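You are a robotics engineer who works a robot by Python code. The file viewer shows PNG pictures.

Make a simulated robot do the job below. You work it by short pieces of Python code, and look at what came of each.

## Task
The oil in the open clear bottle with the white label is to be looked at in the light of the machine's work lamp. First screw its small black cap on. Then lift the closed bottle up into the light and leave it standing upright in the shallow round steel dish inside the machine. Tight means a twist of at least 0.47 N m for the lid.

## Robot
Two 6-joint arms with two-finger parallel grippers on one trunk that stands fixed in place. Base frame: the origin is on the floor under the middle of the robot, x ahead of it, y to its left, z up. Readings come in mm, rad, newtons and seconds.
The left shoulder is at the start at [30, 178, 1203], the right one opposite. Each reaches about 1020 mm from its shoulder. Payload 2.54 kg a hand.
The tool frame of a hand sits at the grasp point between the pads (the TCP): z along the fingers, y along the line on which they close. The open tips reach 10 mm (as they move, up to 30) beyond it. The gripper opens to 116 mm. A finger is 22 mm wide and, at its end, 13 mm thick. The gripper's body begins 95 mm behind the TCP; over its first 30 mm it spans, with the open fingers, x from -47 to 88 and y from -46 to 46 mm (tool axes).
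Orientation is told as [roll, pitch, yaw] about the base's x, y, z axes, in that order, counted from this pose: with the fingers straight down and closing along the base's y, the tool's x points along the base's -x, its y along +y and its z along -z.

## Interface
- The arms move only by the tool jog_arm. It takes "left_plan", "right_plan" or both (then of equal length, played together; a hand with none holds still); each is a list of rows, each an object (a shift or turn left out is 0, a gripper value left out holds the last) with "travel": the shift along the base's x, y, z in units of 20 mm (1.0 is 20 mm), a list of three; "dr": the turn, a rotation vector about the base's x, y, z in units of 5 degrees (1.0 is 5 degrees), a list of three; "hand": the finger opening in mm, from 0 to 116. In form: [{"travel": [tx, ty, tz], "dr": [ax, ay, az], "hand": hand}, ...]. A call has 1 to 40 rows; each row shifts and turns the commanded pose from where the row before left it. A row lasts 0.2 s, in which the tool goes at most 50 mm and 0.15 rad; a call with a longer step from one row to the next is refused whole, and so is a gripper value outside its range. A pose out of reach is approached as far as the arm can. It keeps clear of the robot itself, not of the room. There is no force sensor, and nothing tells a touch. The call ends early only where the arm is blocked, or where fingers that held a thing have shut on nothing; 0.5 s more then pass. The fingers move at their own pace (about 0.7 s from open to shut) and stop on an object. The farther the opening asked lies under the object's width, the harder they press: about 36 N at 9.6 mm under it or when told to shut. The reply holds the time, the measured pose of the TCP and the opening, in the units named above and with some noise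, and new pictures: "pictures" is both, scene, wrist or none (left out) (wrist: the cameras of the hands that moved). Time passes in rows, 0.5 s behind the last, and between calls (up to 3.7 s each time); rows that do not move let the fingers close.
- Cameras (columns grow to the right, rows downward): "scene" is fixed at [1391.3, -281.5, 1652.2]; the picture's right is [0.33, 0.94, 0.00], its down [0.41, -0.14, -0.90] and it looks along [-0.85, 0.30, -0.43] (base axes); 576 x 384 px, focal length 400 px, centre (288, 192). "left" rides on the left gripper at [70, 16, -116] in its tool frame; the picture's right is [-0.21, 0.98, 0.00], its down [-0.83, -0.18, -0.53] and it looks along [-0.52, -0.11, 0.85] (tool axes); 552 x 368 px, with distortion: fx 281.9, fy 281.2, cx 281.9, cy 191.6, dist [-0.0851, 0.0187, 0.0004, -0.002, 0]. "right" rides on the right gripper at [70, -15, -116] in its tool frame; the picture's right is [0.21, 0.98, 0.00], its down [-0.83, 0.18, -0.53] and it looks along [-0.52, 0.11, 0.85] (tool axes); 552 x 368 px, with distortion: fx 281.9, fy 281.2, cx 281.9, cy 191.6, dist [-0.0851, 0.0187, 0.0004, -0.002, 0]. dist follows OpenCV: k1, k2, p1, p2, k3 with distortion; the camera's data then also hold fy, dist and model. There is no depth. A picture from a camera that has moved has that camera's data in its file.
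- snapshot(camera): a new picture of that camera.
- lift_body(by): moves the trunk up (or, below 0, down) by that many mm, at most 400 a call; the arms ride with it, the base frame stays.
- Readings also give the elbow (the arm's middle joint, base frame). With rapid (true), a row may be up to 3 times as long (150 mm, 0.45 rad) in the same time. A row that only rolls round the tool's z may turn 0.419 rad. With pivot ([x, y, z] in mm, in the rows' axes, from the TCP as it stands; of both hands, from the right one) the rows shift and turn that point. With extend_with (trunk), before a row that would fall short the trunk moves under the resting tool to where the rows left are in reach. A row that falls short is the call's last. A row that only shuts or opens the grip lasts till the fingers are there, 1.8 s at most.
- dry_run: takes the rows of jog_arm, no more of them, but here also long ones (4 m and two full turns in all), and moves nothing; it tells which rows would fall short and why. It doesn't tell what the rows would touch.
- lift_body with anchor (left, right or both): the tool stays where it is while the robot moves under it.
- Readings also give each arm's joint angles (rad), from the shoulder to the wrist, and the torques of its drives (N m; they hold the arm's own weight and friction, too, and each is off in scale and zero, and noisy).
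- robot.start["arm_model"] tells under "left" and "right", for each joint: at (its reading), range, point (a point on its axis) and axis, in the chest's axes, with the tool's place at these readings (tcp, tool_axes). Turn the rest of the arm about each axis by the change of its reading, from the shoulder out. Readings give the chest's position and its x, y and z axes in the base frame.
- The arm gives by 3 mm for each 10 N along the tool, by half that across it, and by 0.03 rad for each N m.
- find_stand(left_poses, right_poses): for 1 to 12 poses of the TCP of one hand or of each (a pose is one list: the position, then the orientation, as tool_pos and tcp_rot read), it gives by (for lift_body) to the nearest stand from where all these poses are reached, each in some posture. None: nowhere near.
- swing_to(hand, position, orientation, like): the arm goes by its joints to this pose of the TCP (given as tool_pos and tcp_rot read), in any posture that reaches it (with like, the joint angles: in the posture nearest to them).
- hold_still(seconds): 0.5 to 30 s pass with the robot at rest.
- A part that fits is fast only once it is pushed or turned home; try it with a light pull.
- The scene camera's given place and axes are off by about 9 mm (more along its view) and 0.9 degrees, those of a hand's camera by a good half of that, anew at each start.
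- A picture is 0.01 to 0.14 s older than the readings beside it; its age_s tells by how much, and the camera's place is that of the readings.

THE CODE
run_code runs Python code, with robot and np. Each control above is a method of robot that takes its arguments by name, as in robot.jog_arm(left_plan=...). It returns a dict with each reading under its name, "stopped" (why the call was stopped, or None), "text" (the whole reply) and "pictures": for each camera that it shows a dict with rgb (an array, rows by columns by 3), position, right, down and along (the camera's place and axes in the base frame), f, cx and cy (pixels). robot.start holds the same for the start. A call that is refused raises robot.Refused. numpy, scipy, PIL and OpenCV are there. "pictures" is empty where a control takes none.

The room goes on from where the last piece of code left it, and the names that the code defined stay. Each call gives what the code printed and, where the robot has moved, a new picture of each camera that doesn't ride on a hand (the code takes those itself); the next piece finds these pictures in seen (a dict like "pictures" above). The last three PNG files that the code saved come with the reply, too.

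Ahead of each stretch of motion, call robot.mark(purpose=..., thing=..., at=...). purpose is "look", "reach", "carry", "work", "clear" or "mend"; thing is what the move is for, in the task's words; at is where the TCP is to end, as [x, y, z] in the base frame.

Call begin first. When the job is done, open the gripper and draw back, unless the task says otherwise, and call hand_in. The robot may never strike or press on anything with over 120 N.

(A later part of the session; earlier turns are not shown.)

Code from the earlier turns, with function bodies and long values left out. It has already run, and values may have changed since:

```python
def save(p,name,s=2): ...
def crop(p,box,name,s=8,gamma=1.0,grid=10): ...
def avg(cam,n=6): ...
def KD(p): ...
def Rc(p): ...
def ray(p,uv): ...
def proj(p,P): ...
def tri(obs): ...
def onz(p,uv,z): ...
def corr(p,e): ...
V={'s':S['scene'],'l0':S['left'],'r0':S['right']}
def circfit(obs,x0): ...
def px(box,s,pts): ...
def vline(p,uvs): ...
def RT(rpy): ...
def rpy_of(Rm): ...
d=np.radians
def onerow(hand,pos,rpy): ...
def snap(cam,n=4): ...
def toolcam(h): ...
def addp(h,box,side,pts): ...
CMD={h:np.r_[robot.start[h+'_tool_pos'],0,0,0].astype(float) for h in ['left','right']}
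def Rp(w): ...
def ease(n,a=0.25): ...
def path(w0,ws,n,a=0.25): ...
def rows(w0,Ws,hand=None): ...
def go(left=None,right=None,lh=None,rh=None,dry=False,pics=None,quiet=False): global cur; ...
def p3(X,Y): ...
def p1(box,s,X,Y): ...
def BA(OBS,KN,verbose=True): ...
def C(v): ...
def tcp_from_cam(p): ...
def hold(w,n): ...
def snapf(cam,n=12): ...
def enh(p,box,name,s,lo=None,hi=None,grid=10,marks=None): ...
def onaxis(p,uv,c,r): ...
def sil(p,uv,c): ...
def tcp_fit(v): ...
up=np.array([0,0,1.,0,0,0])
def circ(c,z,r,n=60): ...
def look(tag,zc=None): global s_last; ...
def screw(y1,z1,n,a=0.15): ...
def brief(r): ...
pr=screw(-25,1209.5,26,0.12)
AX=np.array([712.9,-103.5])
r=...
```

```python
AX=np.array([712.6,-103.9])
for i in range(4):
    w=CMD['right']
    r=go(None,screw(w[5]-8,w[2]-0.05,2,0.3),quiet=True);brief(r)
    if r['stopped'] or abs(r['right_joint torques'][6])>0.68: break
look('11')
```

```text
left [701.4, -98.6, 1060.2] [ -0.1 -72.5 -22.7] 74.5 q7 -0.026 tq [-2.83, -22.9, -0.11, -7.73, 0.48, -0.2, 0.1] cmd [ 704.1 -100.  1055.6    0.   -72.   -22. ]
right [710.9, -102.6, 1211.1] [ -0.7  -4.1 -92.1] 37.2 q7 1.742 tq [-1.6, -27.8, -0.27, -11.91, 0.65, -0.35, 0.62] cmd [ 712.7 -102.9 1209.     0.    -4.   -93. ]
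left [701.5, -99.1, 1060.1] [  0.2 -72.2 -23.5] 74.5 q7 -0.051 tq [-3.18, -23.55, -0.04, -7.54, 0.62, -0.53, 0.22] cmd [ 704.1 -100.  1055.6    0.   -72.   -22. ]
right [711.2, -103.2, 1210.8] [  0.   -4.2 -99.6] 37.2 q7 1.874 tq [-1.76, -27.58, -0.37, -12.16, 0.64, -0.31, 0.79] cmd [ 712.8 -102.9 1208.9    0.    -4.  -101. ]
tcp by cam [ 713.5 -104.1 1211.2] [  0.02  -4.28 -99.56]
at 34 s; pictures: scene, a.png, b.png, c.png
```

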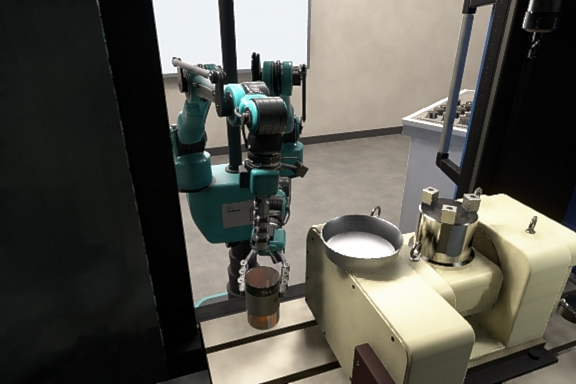

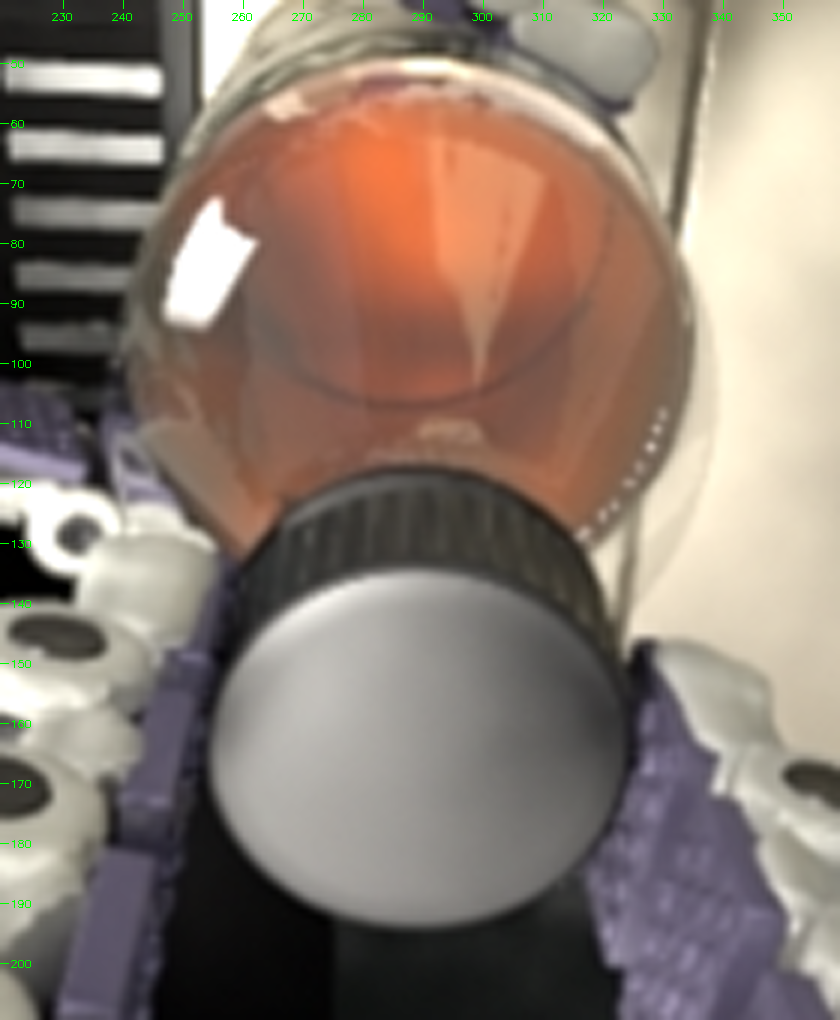

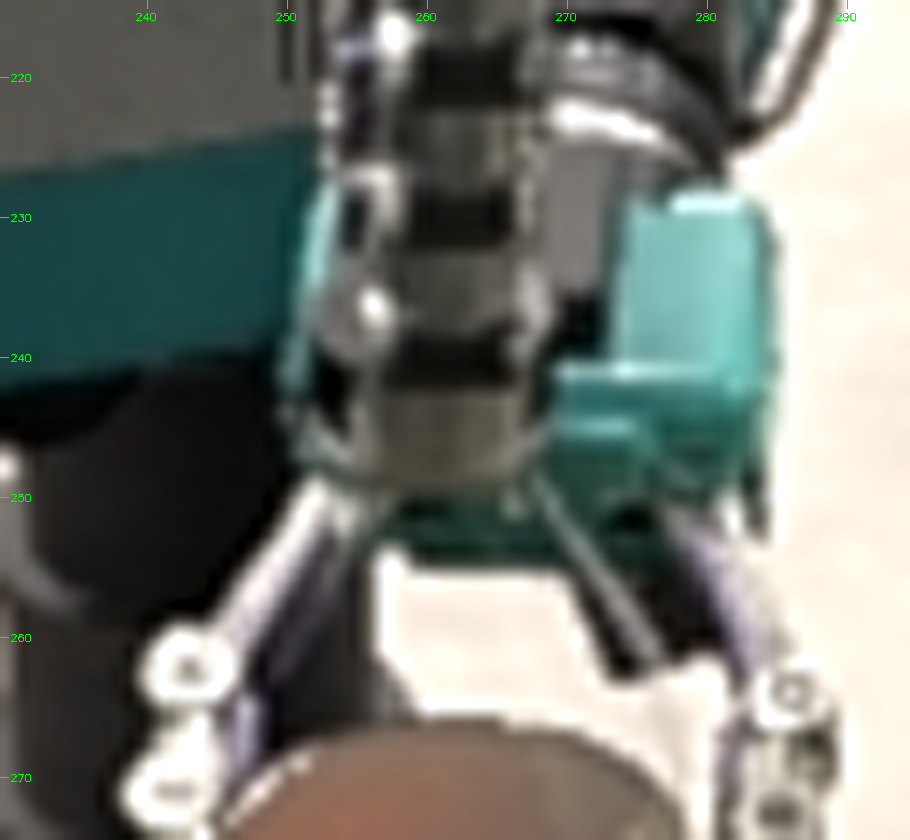

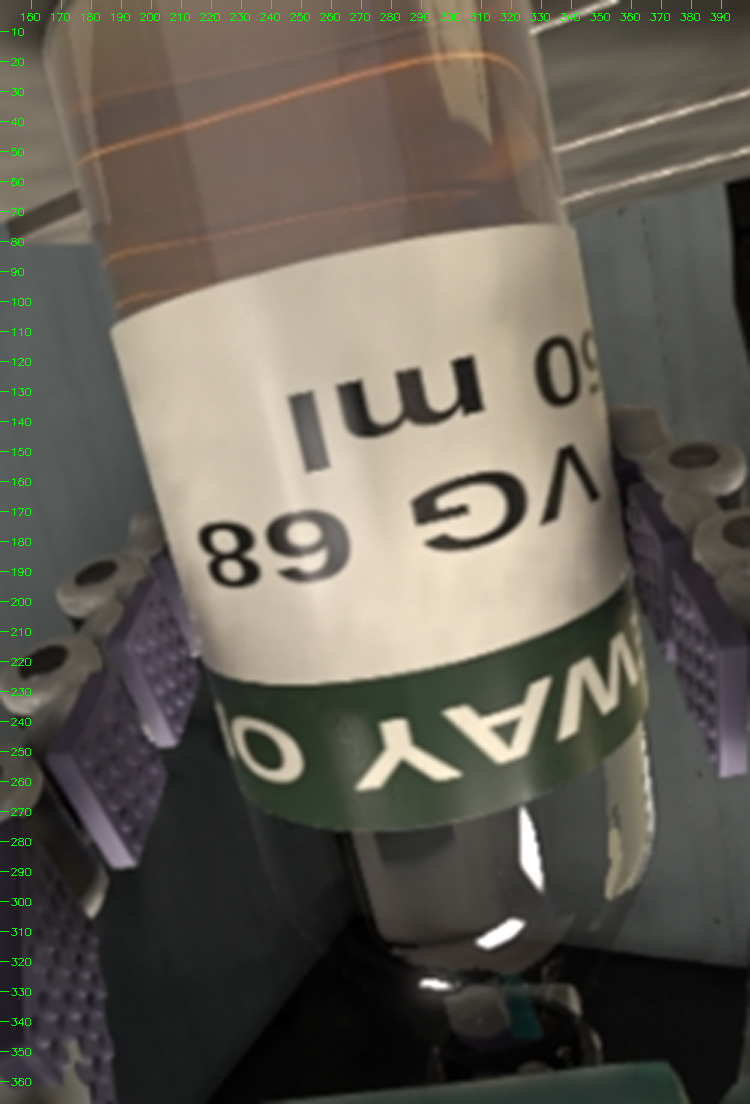

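```python
w=CMD['right'].copy()
robot.mark(purpose='clear',thing='small black cap',at=[400,-145,1440])
N=17
pr=path(w,[w+np.array([-2,0,40,0,0,0]),[620,-118,1315,0,-3,-101],[400,-145,1440,0,0,-101]],N)
pr[2:,5]=w[5]*(1-ease(N-2,0.2))
pr=np.r_[hold(w,1),pr]
print(pr.round(0))
go(None,pr,None,{0:64},dry=True)
r=go(None,pr,None,{0:64},quiet=True);brief(r)
s12=snapf('scene',6);V['r12']=snapf('right',6);V['l12']=snapf('left',4)
crop(V['r12'],(0,0,552,368),'a.png',3,0.7,20);enh(s12,(230,215,295,275),'b.png',14,0,170)
dish=circfit([(C('s'),px((290,170),7,[(224,440),(250,372),(330,332),(460,313),(600,332),(700,375),(770,430),(795,495),(750,570),(660,610),(540,620),(420,607),(320,577),(250,520)])),
 (C('l0'),px((230,230),7,[(168,500),(200,410),(300,358),(440,338),(560,350),(650,400),(700,480),(660,578),(610,612),(350,658),(230,610)])),
 (C('r0'),px((260,240),7,[(199,520),(240,450),(320,408),(420,397),(520,410),(580,455),(604,510),(260,600)]))],[860,50,1260,70]);print('dish',dish)
for z in [1228,1230,1232,1234]:
    print(z,np.array([np.linalg.norm(onz(C('s'),q,z)[:2]-dish[0][:2]).round(1) for q in px((290,170),7,[(260,505),(350,448),(470,430),(600,448),(700,500),(738,560)])]))
print(sil(C('l1'),p3(967,695),dish[0][:2]),sil(C('l1'),p3(965,785),dish[0][:2]),onaxis(C('l1'),p3(1100,663),dish[0][:2],66))
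```

```text
[[ 713. -103. 1209.    0.   -4. -101.]
 [ 713. -103. 1215.    0.   -4. -101.]
 [ 712. -103. 1231.    0.   -4. -101.]
 [ 710. -103. 1252.    0.   -4.  -99.]
 [ 697. -105. 1271.    0.   -4.  -93.]
 [ 671. -110. 1288.    0.   -4.  -86.]
 [ 641. -115. 1303.    0.   -3.  -78.]
 [ 614. -119. 1319.    0.   -3.  -70.]
 [ 590. -122. 1334.    0.   -3.  -62.]
 [ 565. -126. 1350.    0.   -2.  -54.]
 [ 541. -129. 1365.    0.   -2.  -47.]
 [ 515. -132. 1379.    0.   -2.  -39.]
 [ 490. -135. 1394.    0.   -1.  -31.]
 [ 464. -138. 1408.    0.   -1.  -23.]
 [ 439. -141. 1421.    0.   -1.  -15.]
 [ 419. -143. 1431.    0.   -0.   -7.]
 [ 405. -145. 1438.    0.   -0.   -2.]
 [ 400. -145. 1440.    0.    0.   -0.]]
right_plan 18 max mm 34.2 max rad 0.138
every row is in reach
left [701.8, -99.3, 1060.0] [  0.5 -72.3 -22.6] 74.5 q7 0.033 tq [0.13, -23.05, -0.14, -7.38, 0.15, -0.33, 0.01] cmd [ 704.1 -100.  1055.6    0.   -72.   -22. ]
right [399.9, -145.1, 1441.7] [ 0.2 -0.2  0.1] 64.4 q7 0.091 tq [-0.45, -10.48, -0.21, -12.66, -0.04, -0.05, 0.0] cmd [ 400. -145. 1440.    0.    0.   -0.]
dish (array([ 869.5,   43.5, 1263.1,   73.3]), np.float64(1.14))
1228 [65.4 65.8 68.1 71.  70.3 66.3]
1230 [64.5 63.2 64.9 67.9 68.2 65.2]
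1232 [63.6 60.8 61.6 64.9 66.1 64.4]
1234 [62.9 58.4 58.4 61.9 64.1 63.6]
(np.float64(-64.2), np.float64(1220.9)) (np.float64(-72.6), np.float64(1262.7)) [ 804.15126733   52.74895339 1227.42756813]
at 38 s; pictures: scene, a.png, b.png
```

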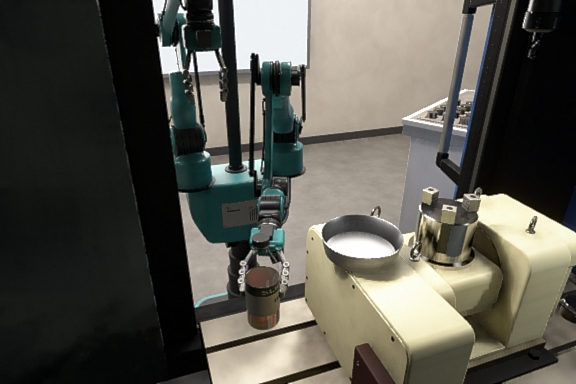

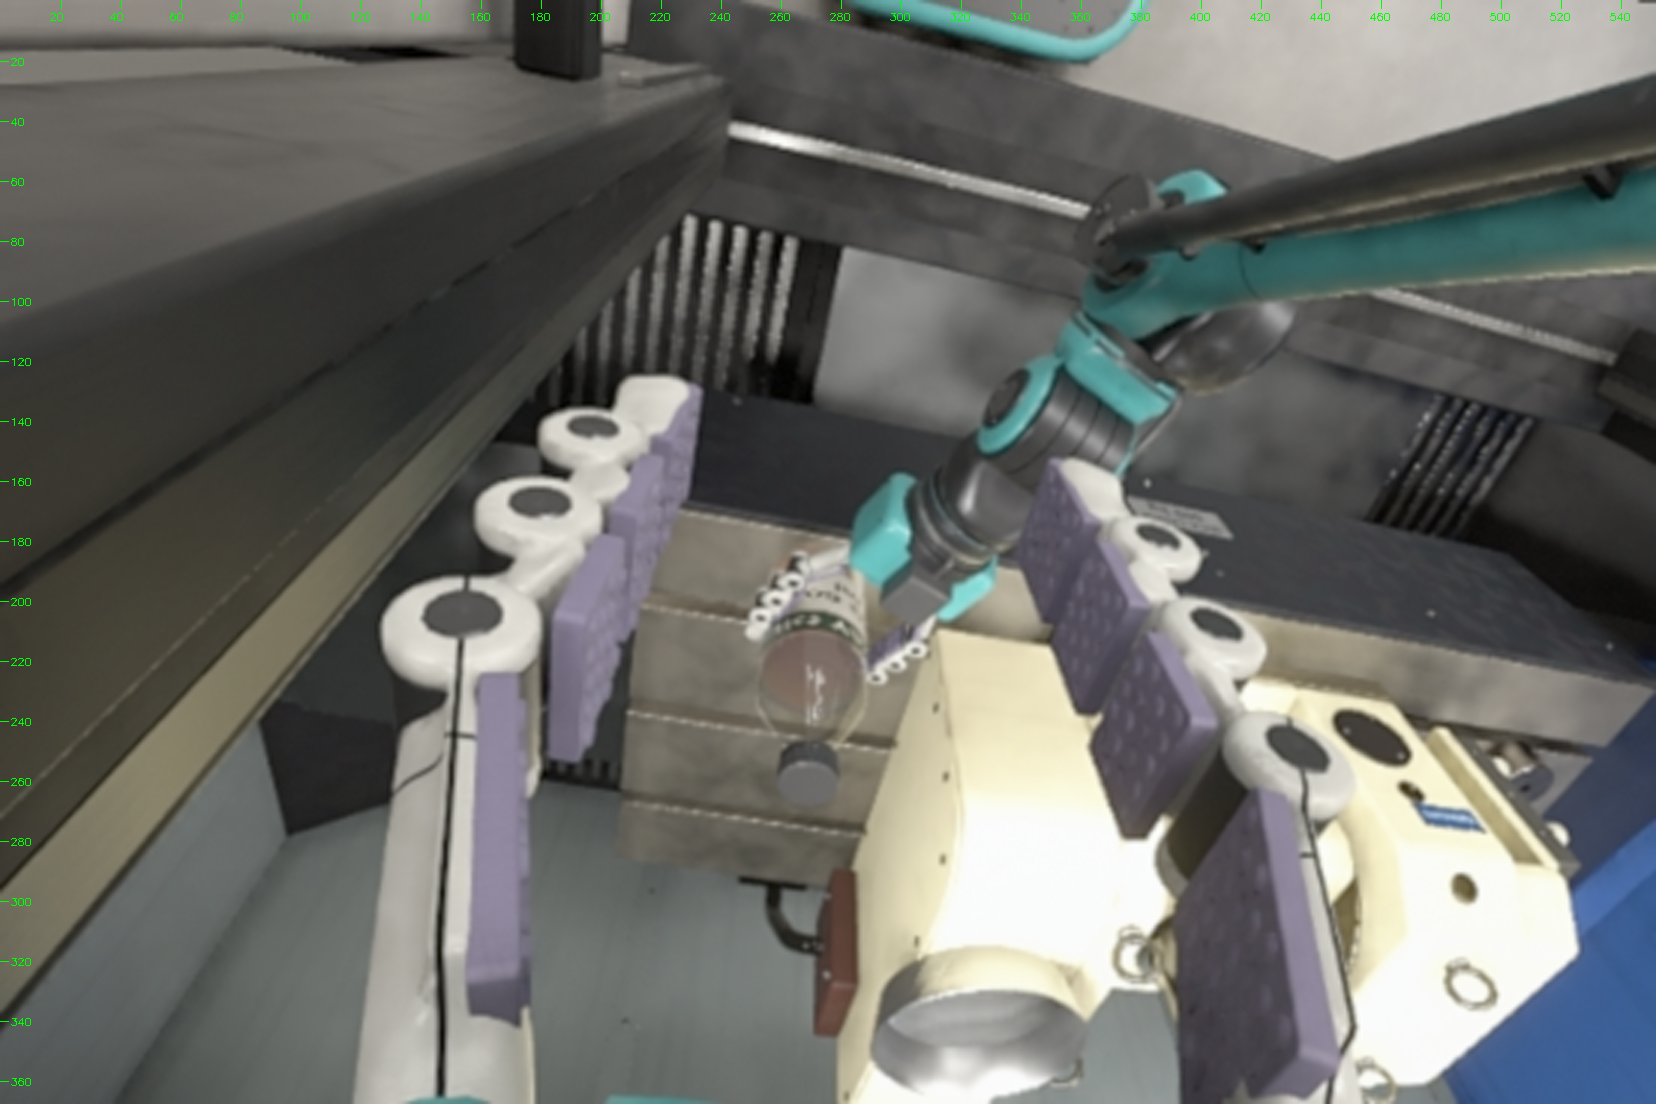

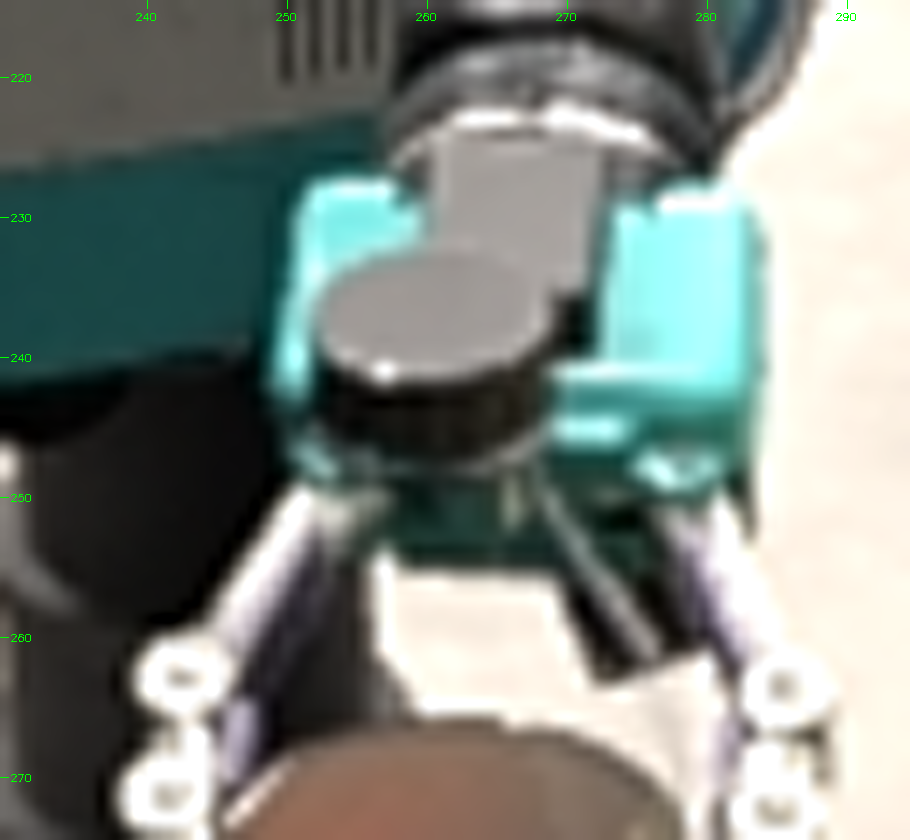

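```python
robot.mark(purpose='carry',thing='closed bottle, up into the light and into the shallow round steel dish',at=[860,45,1326])
w=CMD['left'].copy()
pl=path(w,[[708,-99,1200,0,-72,-22],[730,-78,1335,0,-72,-20],[778,-27,1387,0,-72,-15.5],[842,32,1386,0,-72,-10],[859,44,1360,0,-72,-9],[860.4,44.9,1333,0,-72,-9]],27,0.3)
print(pl.round(0))
go(pl,None,dry=True)
r=go(pl,None,quiet=True);brief(r)
s13=snapf('scene',6);V['l13']=snapf('left',4)
M=np.r_[circ(dish[0],1263,73.3),circ(dish[0],1237,37),circ(dish[0],1237+231,18.5)]
enh(s13,(290,80,440,290),'a.png',5,0,255,marks=proj(C('s'),M));crop(V['l13'],(0,0,552,368),'b.png',2,0.8,20)
```

```text
[[ 704. -100. 1058.    0.  -72.  -22.]
 [ 704. -100. 1065.    0.  -72.  -22.]
 [ 704. -100. 1077.    0.  -72.  -22.]
 [ 704. -100. 1092.    0.  -72.  -22.]
 [ 705. -100. 1111.    0.  -72.  -22.]
 [ 705. -100. 1133.    0.  -72.  -22.]
 [ 706.  -99. 1156.    0.  -72.  -22.]
 [ 707.  -99. 1180.    0.  -72.  -22.]
 [ 708.  -99. 1204.    0.  -72.  -22.]
 [ 710.  -98. 1229.    0.  -72.  -22.]
 [ 713.  -95. 1255.    0.  -72.  -22.]
 [ 717.  -91. 1281.    0.  -72.  -21.]
 [ 722.  -86. 1305.    0.  -72.  -21.]
 [ 727.  -81. 1326.    0.  -72.  -20.]
 [ 734.  -74. 1345.    0.  -72.  -20.]
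 [ 746.  -61. 1364.    0.  -72.  -18.]
 [ 761.  -44. 1380.    0.  -72.  -17.]
 [ 777.  -28. 1387.    0.  -72.  -16.]
 [ 795.  -11. 1387.    0.  -72.  -14.]
 [ 814.    8. 1387.    0.  -72.  -12.]
 [ 832.   24. 1386.    0.  -72.  -11.]
 [ 845.   35. 1385.    0.  -72.  -10.]
 [ 857.   42. 1369.    0.  -72.   -9.]
 [ 860.   44. 1354.    0.  -72.   -9.]
 [ 860.   45. 1343.    0.  -72.   -9.]
 [ 860.   45. 1336.    0.  -72.   -9.]
 [ 860.   45. 1333.    0.  -72.   -9.]]
left_plan 27 max mm 27.5 max rad 0.03
every row is in reach
left [859.8, 45.5, 1334.4] [ -0.7 -72.2  -8.3] 74.5 q7 0.007 tq [-0.3, -28.0, -0.18, -15.78, -0.1, -3.21, 0.02] cmd [ 860.4   44.9 1333.     0.   -72.    -9. ]
right [400.1, -143.8, 1441.1] [ 0.2 -0.2  0.1] 64.4 q7 0.091 tq [-0.21, -10.02, -0.22, -12.6, 0.02, 0.02, 0.0] cmd [ 400. -145. 1440.    0.    0.   -0.]
at 45 s; pictures: scene, a.png, b.png
```

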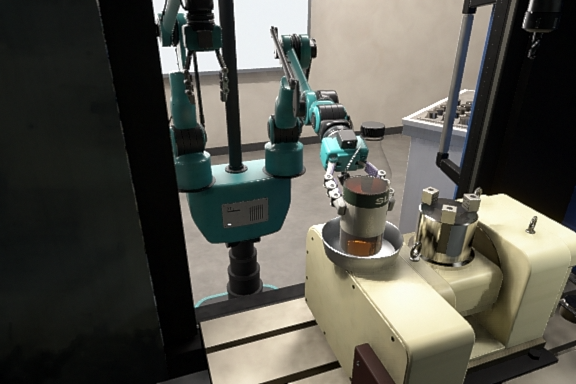

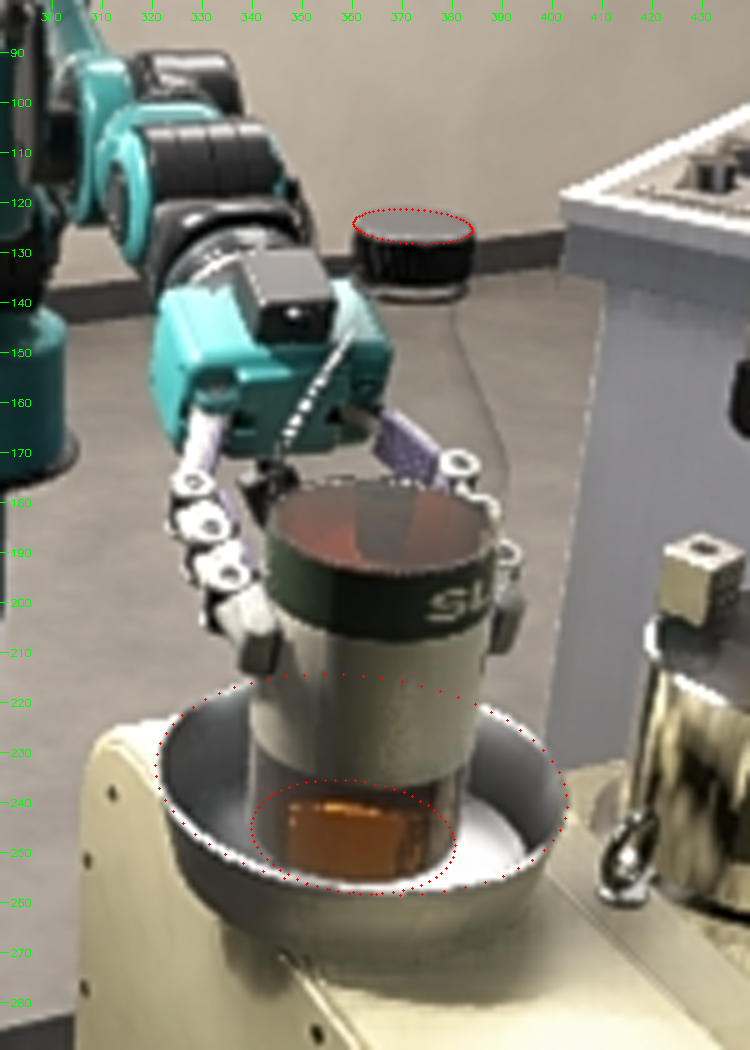

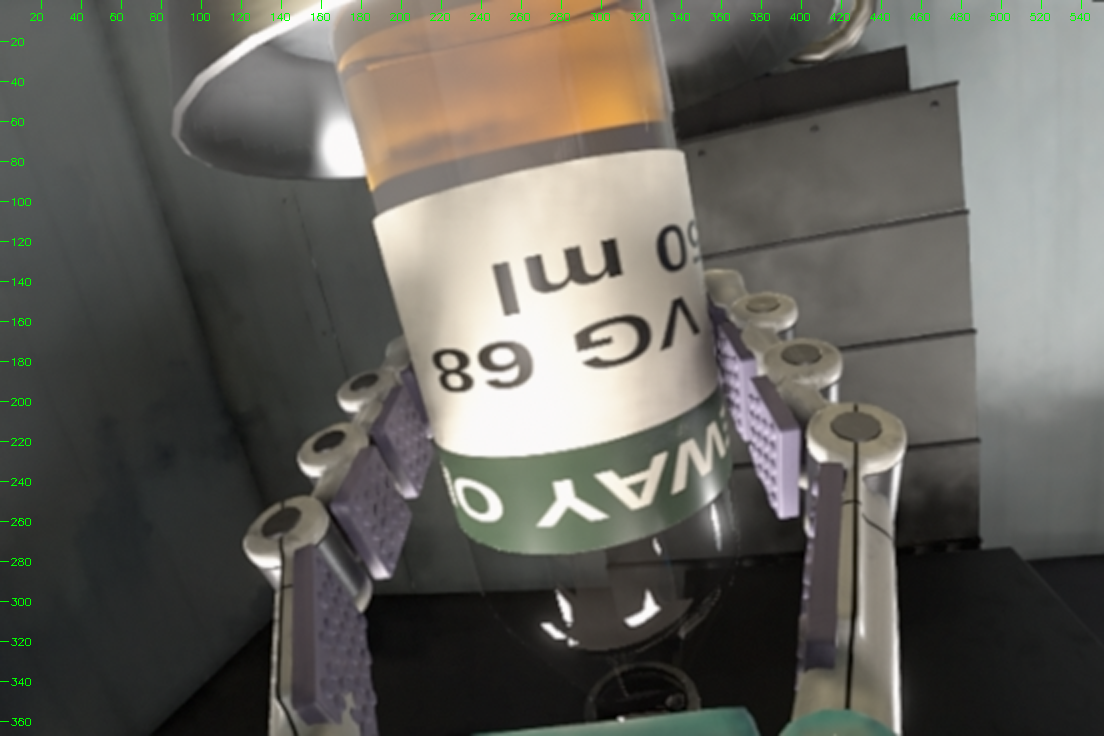

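```python
for dz,n in [(7,4),(2,1),(2,1),(1.5,1)]:
    r=go(path(CMD['left'],[CMD['left']-dz*up],n,0.4),None,quiet=True);brief(r)
    if r['stopped'] or r['left_joint torques'][5]>-2.1: break
s14=snapf('scene',4)
enh(s14,(290,80,440,290),'a.png',5,0,255,marks=proj(C('s'),M[:60]))
```

```text
left [858.7, 44.5, 1328.5] [ -0.7 -72.1  -8.4] 74.5 q7 0.01 tq [0.18, -27.23, -0.19, -15.56, -0.12, -3.0, 0.03] cmd [ 860.4   44.9 1326.     0.   -72.    -9. ]
right [400.1, -143.8, 1441.2] [ 0.2 -0.2  0.1] 64.4 q7 0.091 tq [0.02, -10.1, -0.34, -12.67, -0.01, 0.01, 0.0] cmd [ 400. -145. 1440.    0.    0.   -0.]
left [858.2, 44.0, 1328.2] [  0.4 -72.4  -9.6] 74.5 q7 0.009 tq [0.7, -26.66, -0.1, -12.67, 0.01, -0.25, 0.03] cmd [ 860.4   44.9 1324.     0.   -72.    -9. ]
right [398.8, -144.6, 1440.1] [ 0.2 -0.2  0.1] 64.4 q7 0.091 tq [-0.01, -9.76, -0.26, -12.44, 0.0, 0.05, -0.02] cmd [ 400. -145. 1440.    0.    0.   -0.]
at 46 s; pictures: scene, a.png
```

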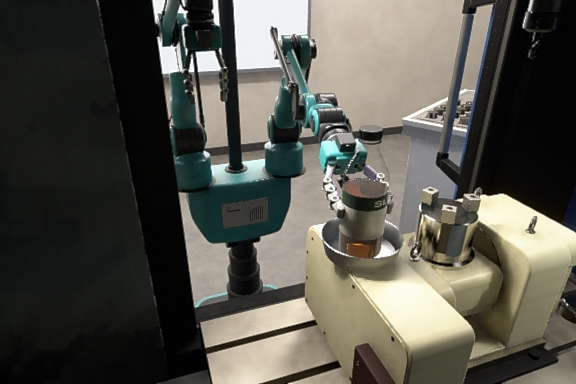

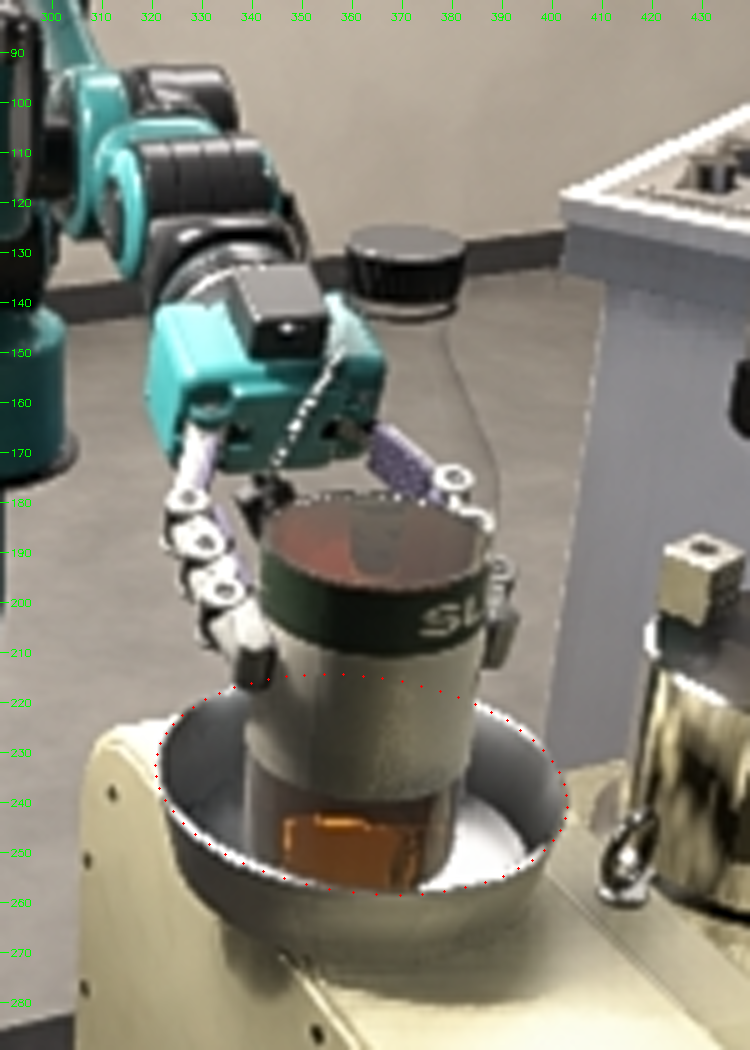

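```python
w=CMD['left'].copy(); u=Rp(w)[:,2]; e=w.copy(); e[:3]-=190*u
robot.mark(purpose='clear',thing='closed bottle in the dish',at=e[:3].round().tolist())
pl=np.r_[hold(w,1),path(w,[e],11,0.35)]
go(pl,None,{0:110},dry=True)
r=go(pl,None,{0:110},quiet=True);brief(r)
s15=snapf('scene',6);l15=snapf('left',4);r15=snapf('right',4)
M=np.r_[circ(dish[0],1263,73.3),circ(dish[0],1230+231,18.5)]
enh(s15,(290,80,440,290),'a.png',5,0,255,marks=proj(C('s'),M));crop(l15,(0,0,552,368),'b.png',2,0.8,20);crop(r15,(0,0,552,368),'c.png',2,0.8,20)
```

```text
left_plan 12 max mm 23.2 max rad 0.0
every row is in reach
left [681.2, 71.9, 1385.3] [  0.7 -71.8  -9.7] 109.8 q7 0.014 tq [0.25, -15.63, -0.14, -14.43, -0.01, -1.81, -0.02] cmd [ 681.9   73.2 1382.7    0.   -72.    -9. ]
right [399.6, -145.6, 1440.7] [ 0.2 -0.2  0.1] 64.4 q7 0.091 tq [-0.39, -10.4, -0.14, -12.54, 0.0, -0.07, 0.01] cmd [ 400. -145. 1440.    0.    0.   -0.]
at 50 s; pictures: scene, a.png, b.png, c.png
```

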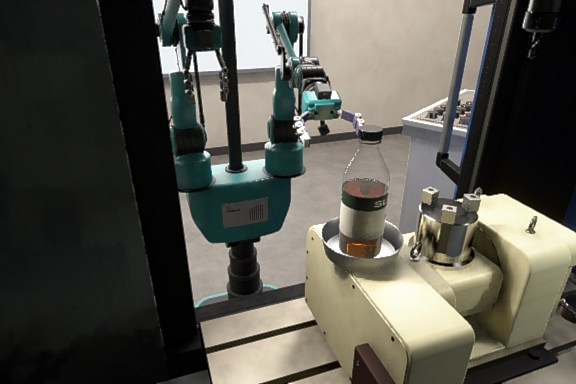

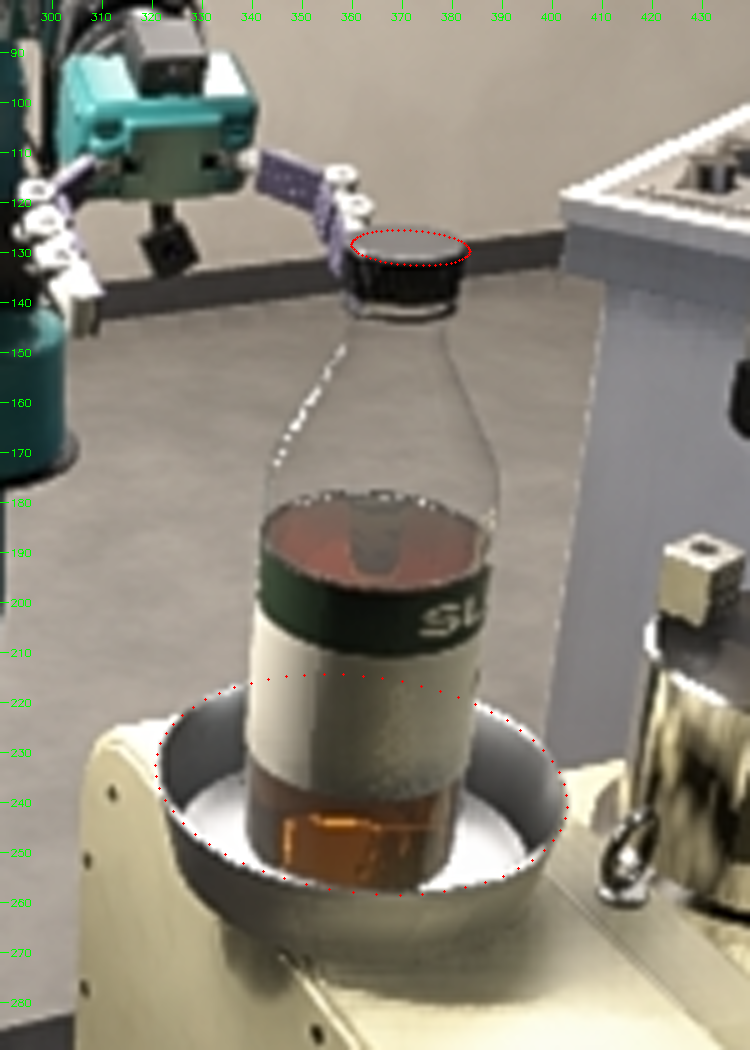

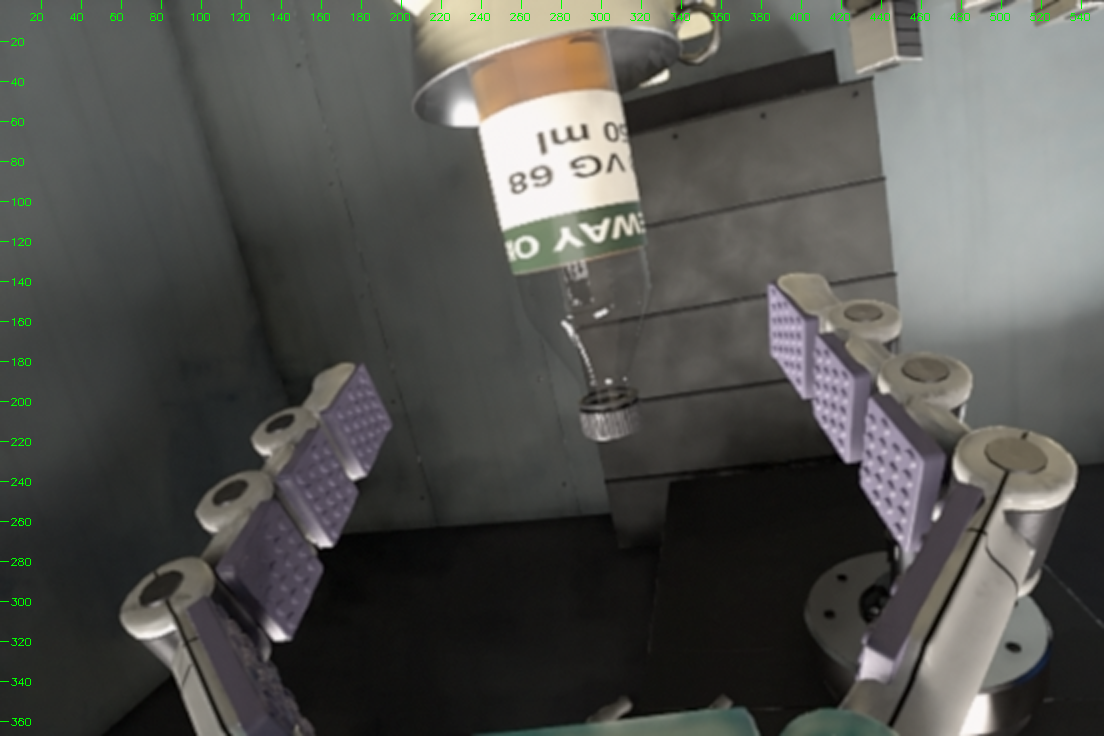

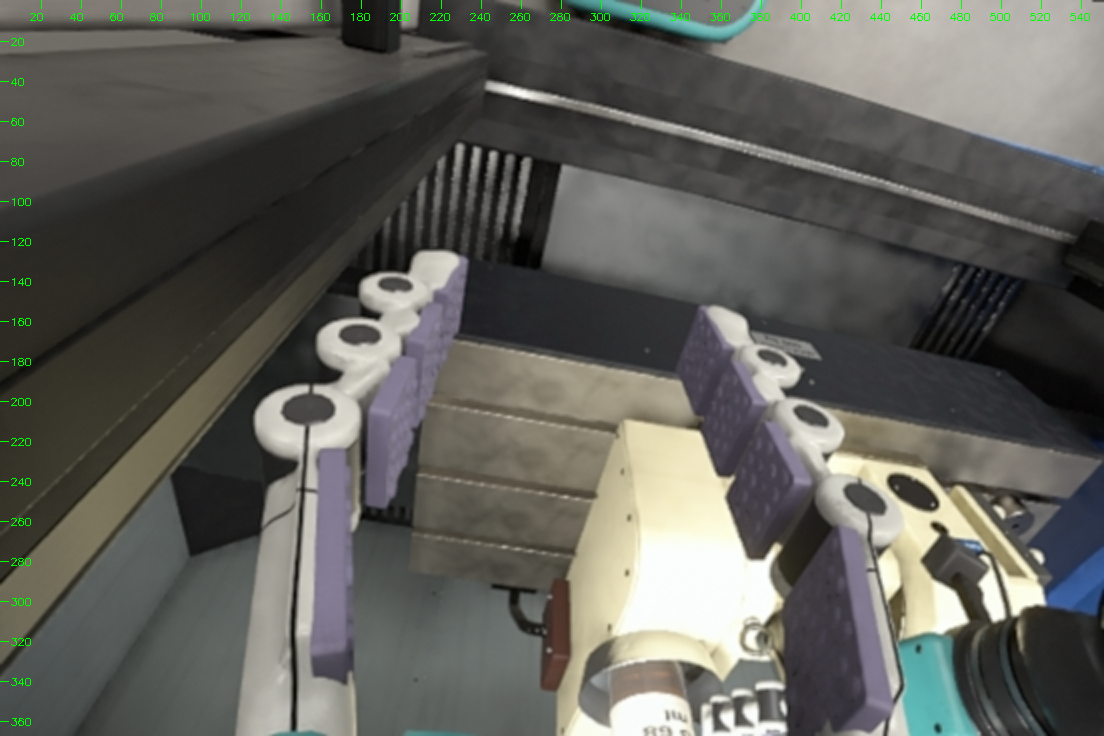

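Request:
hand_in()

```text
Handed in.
```

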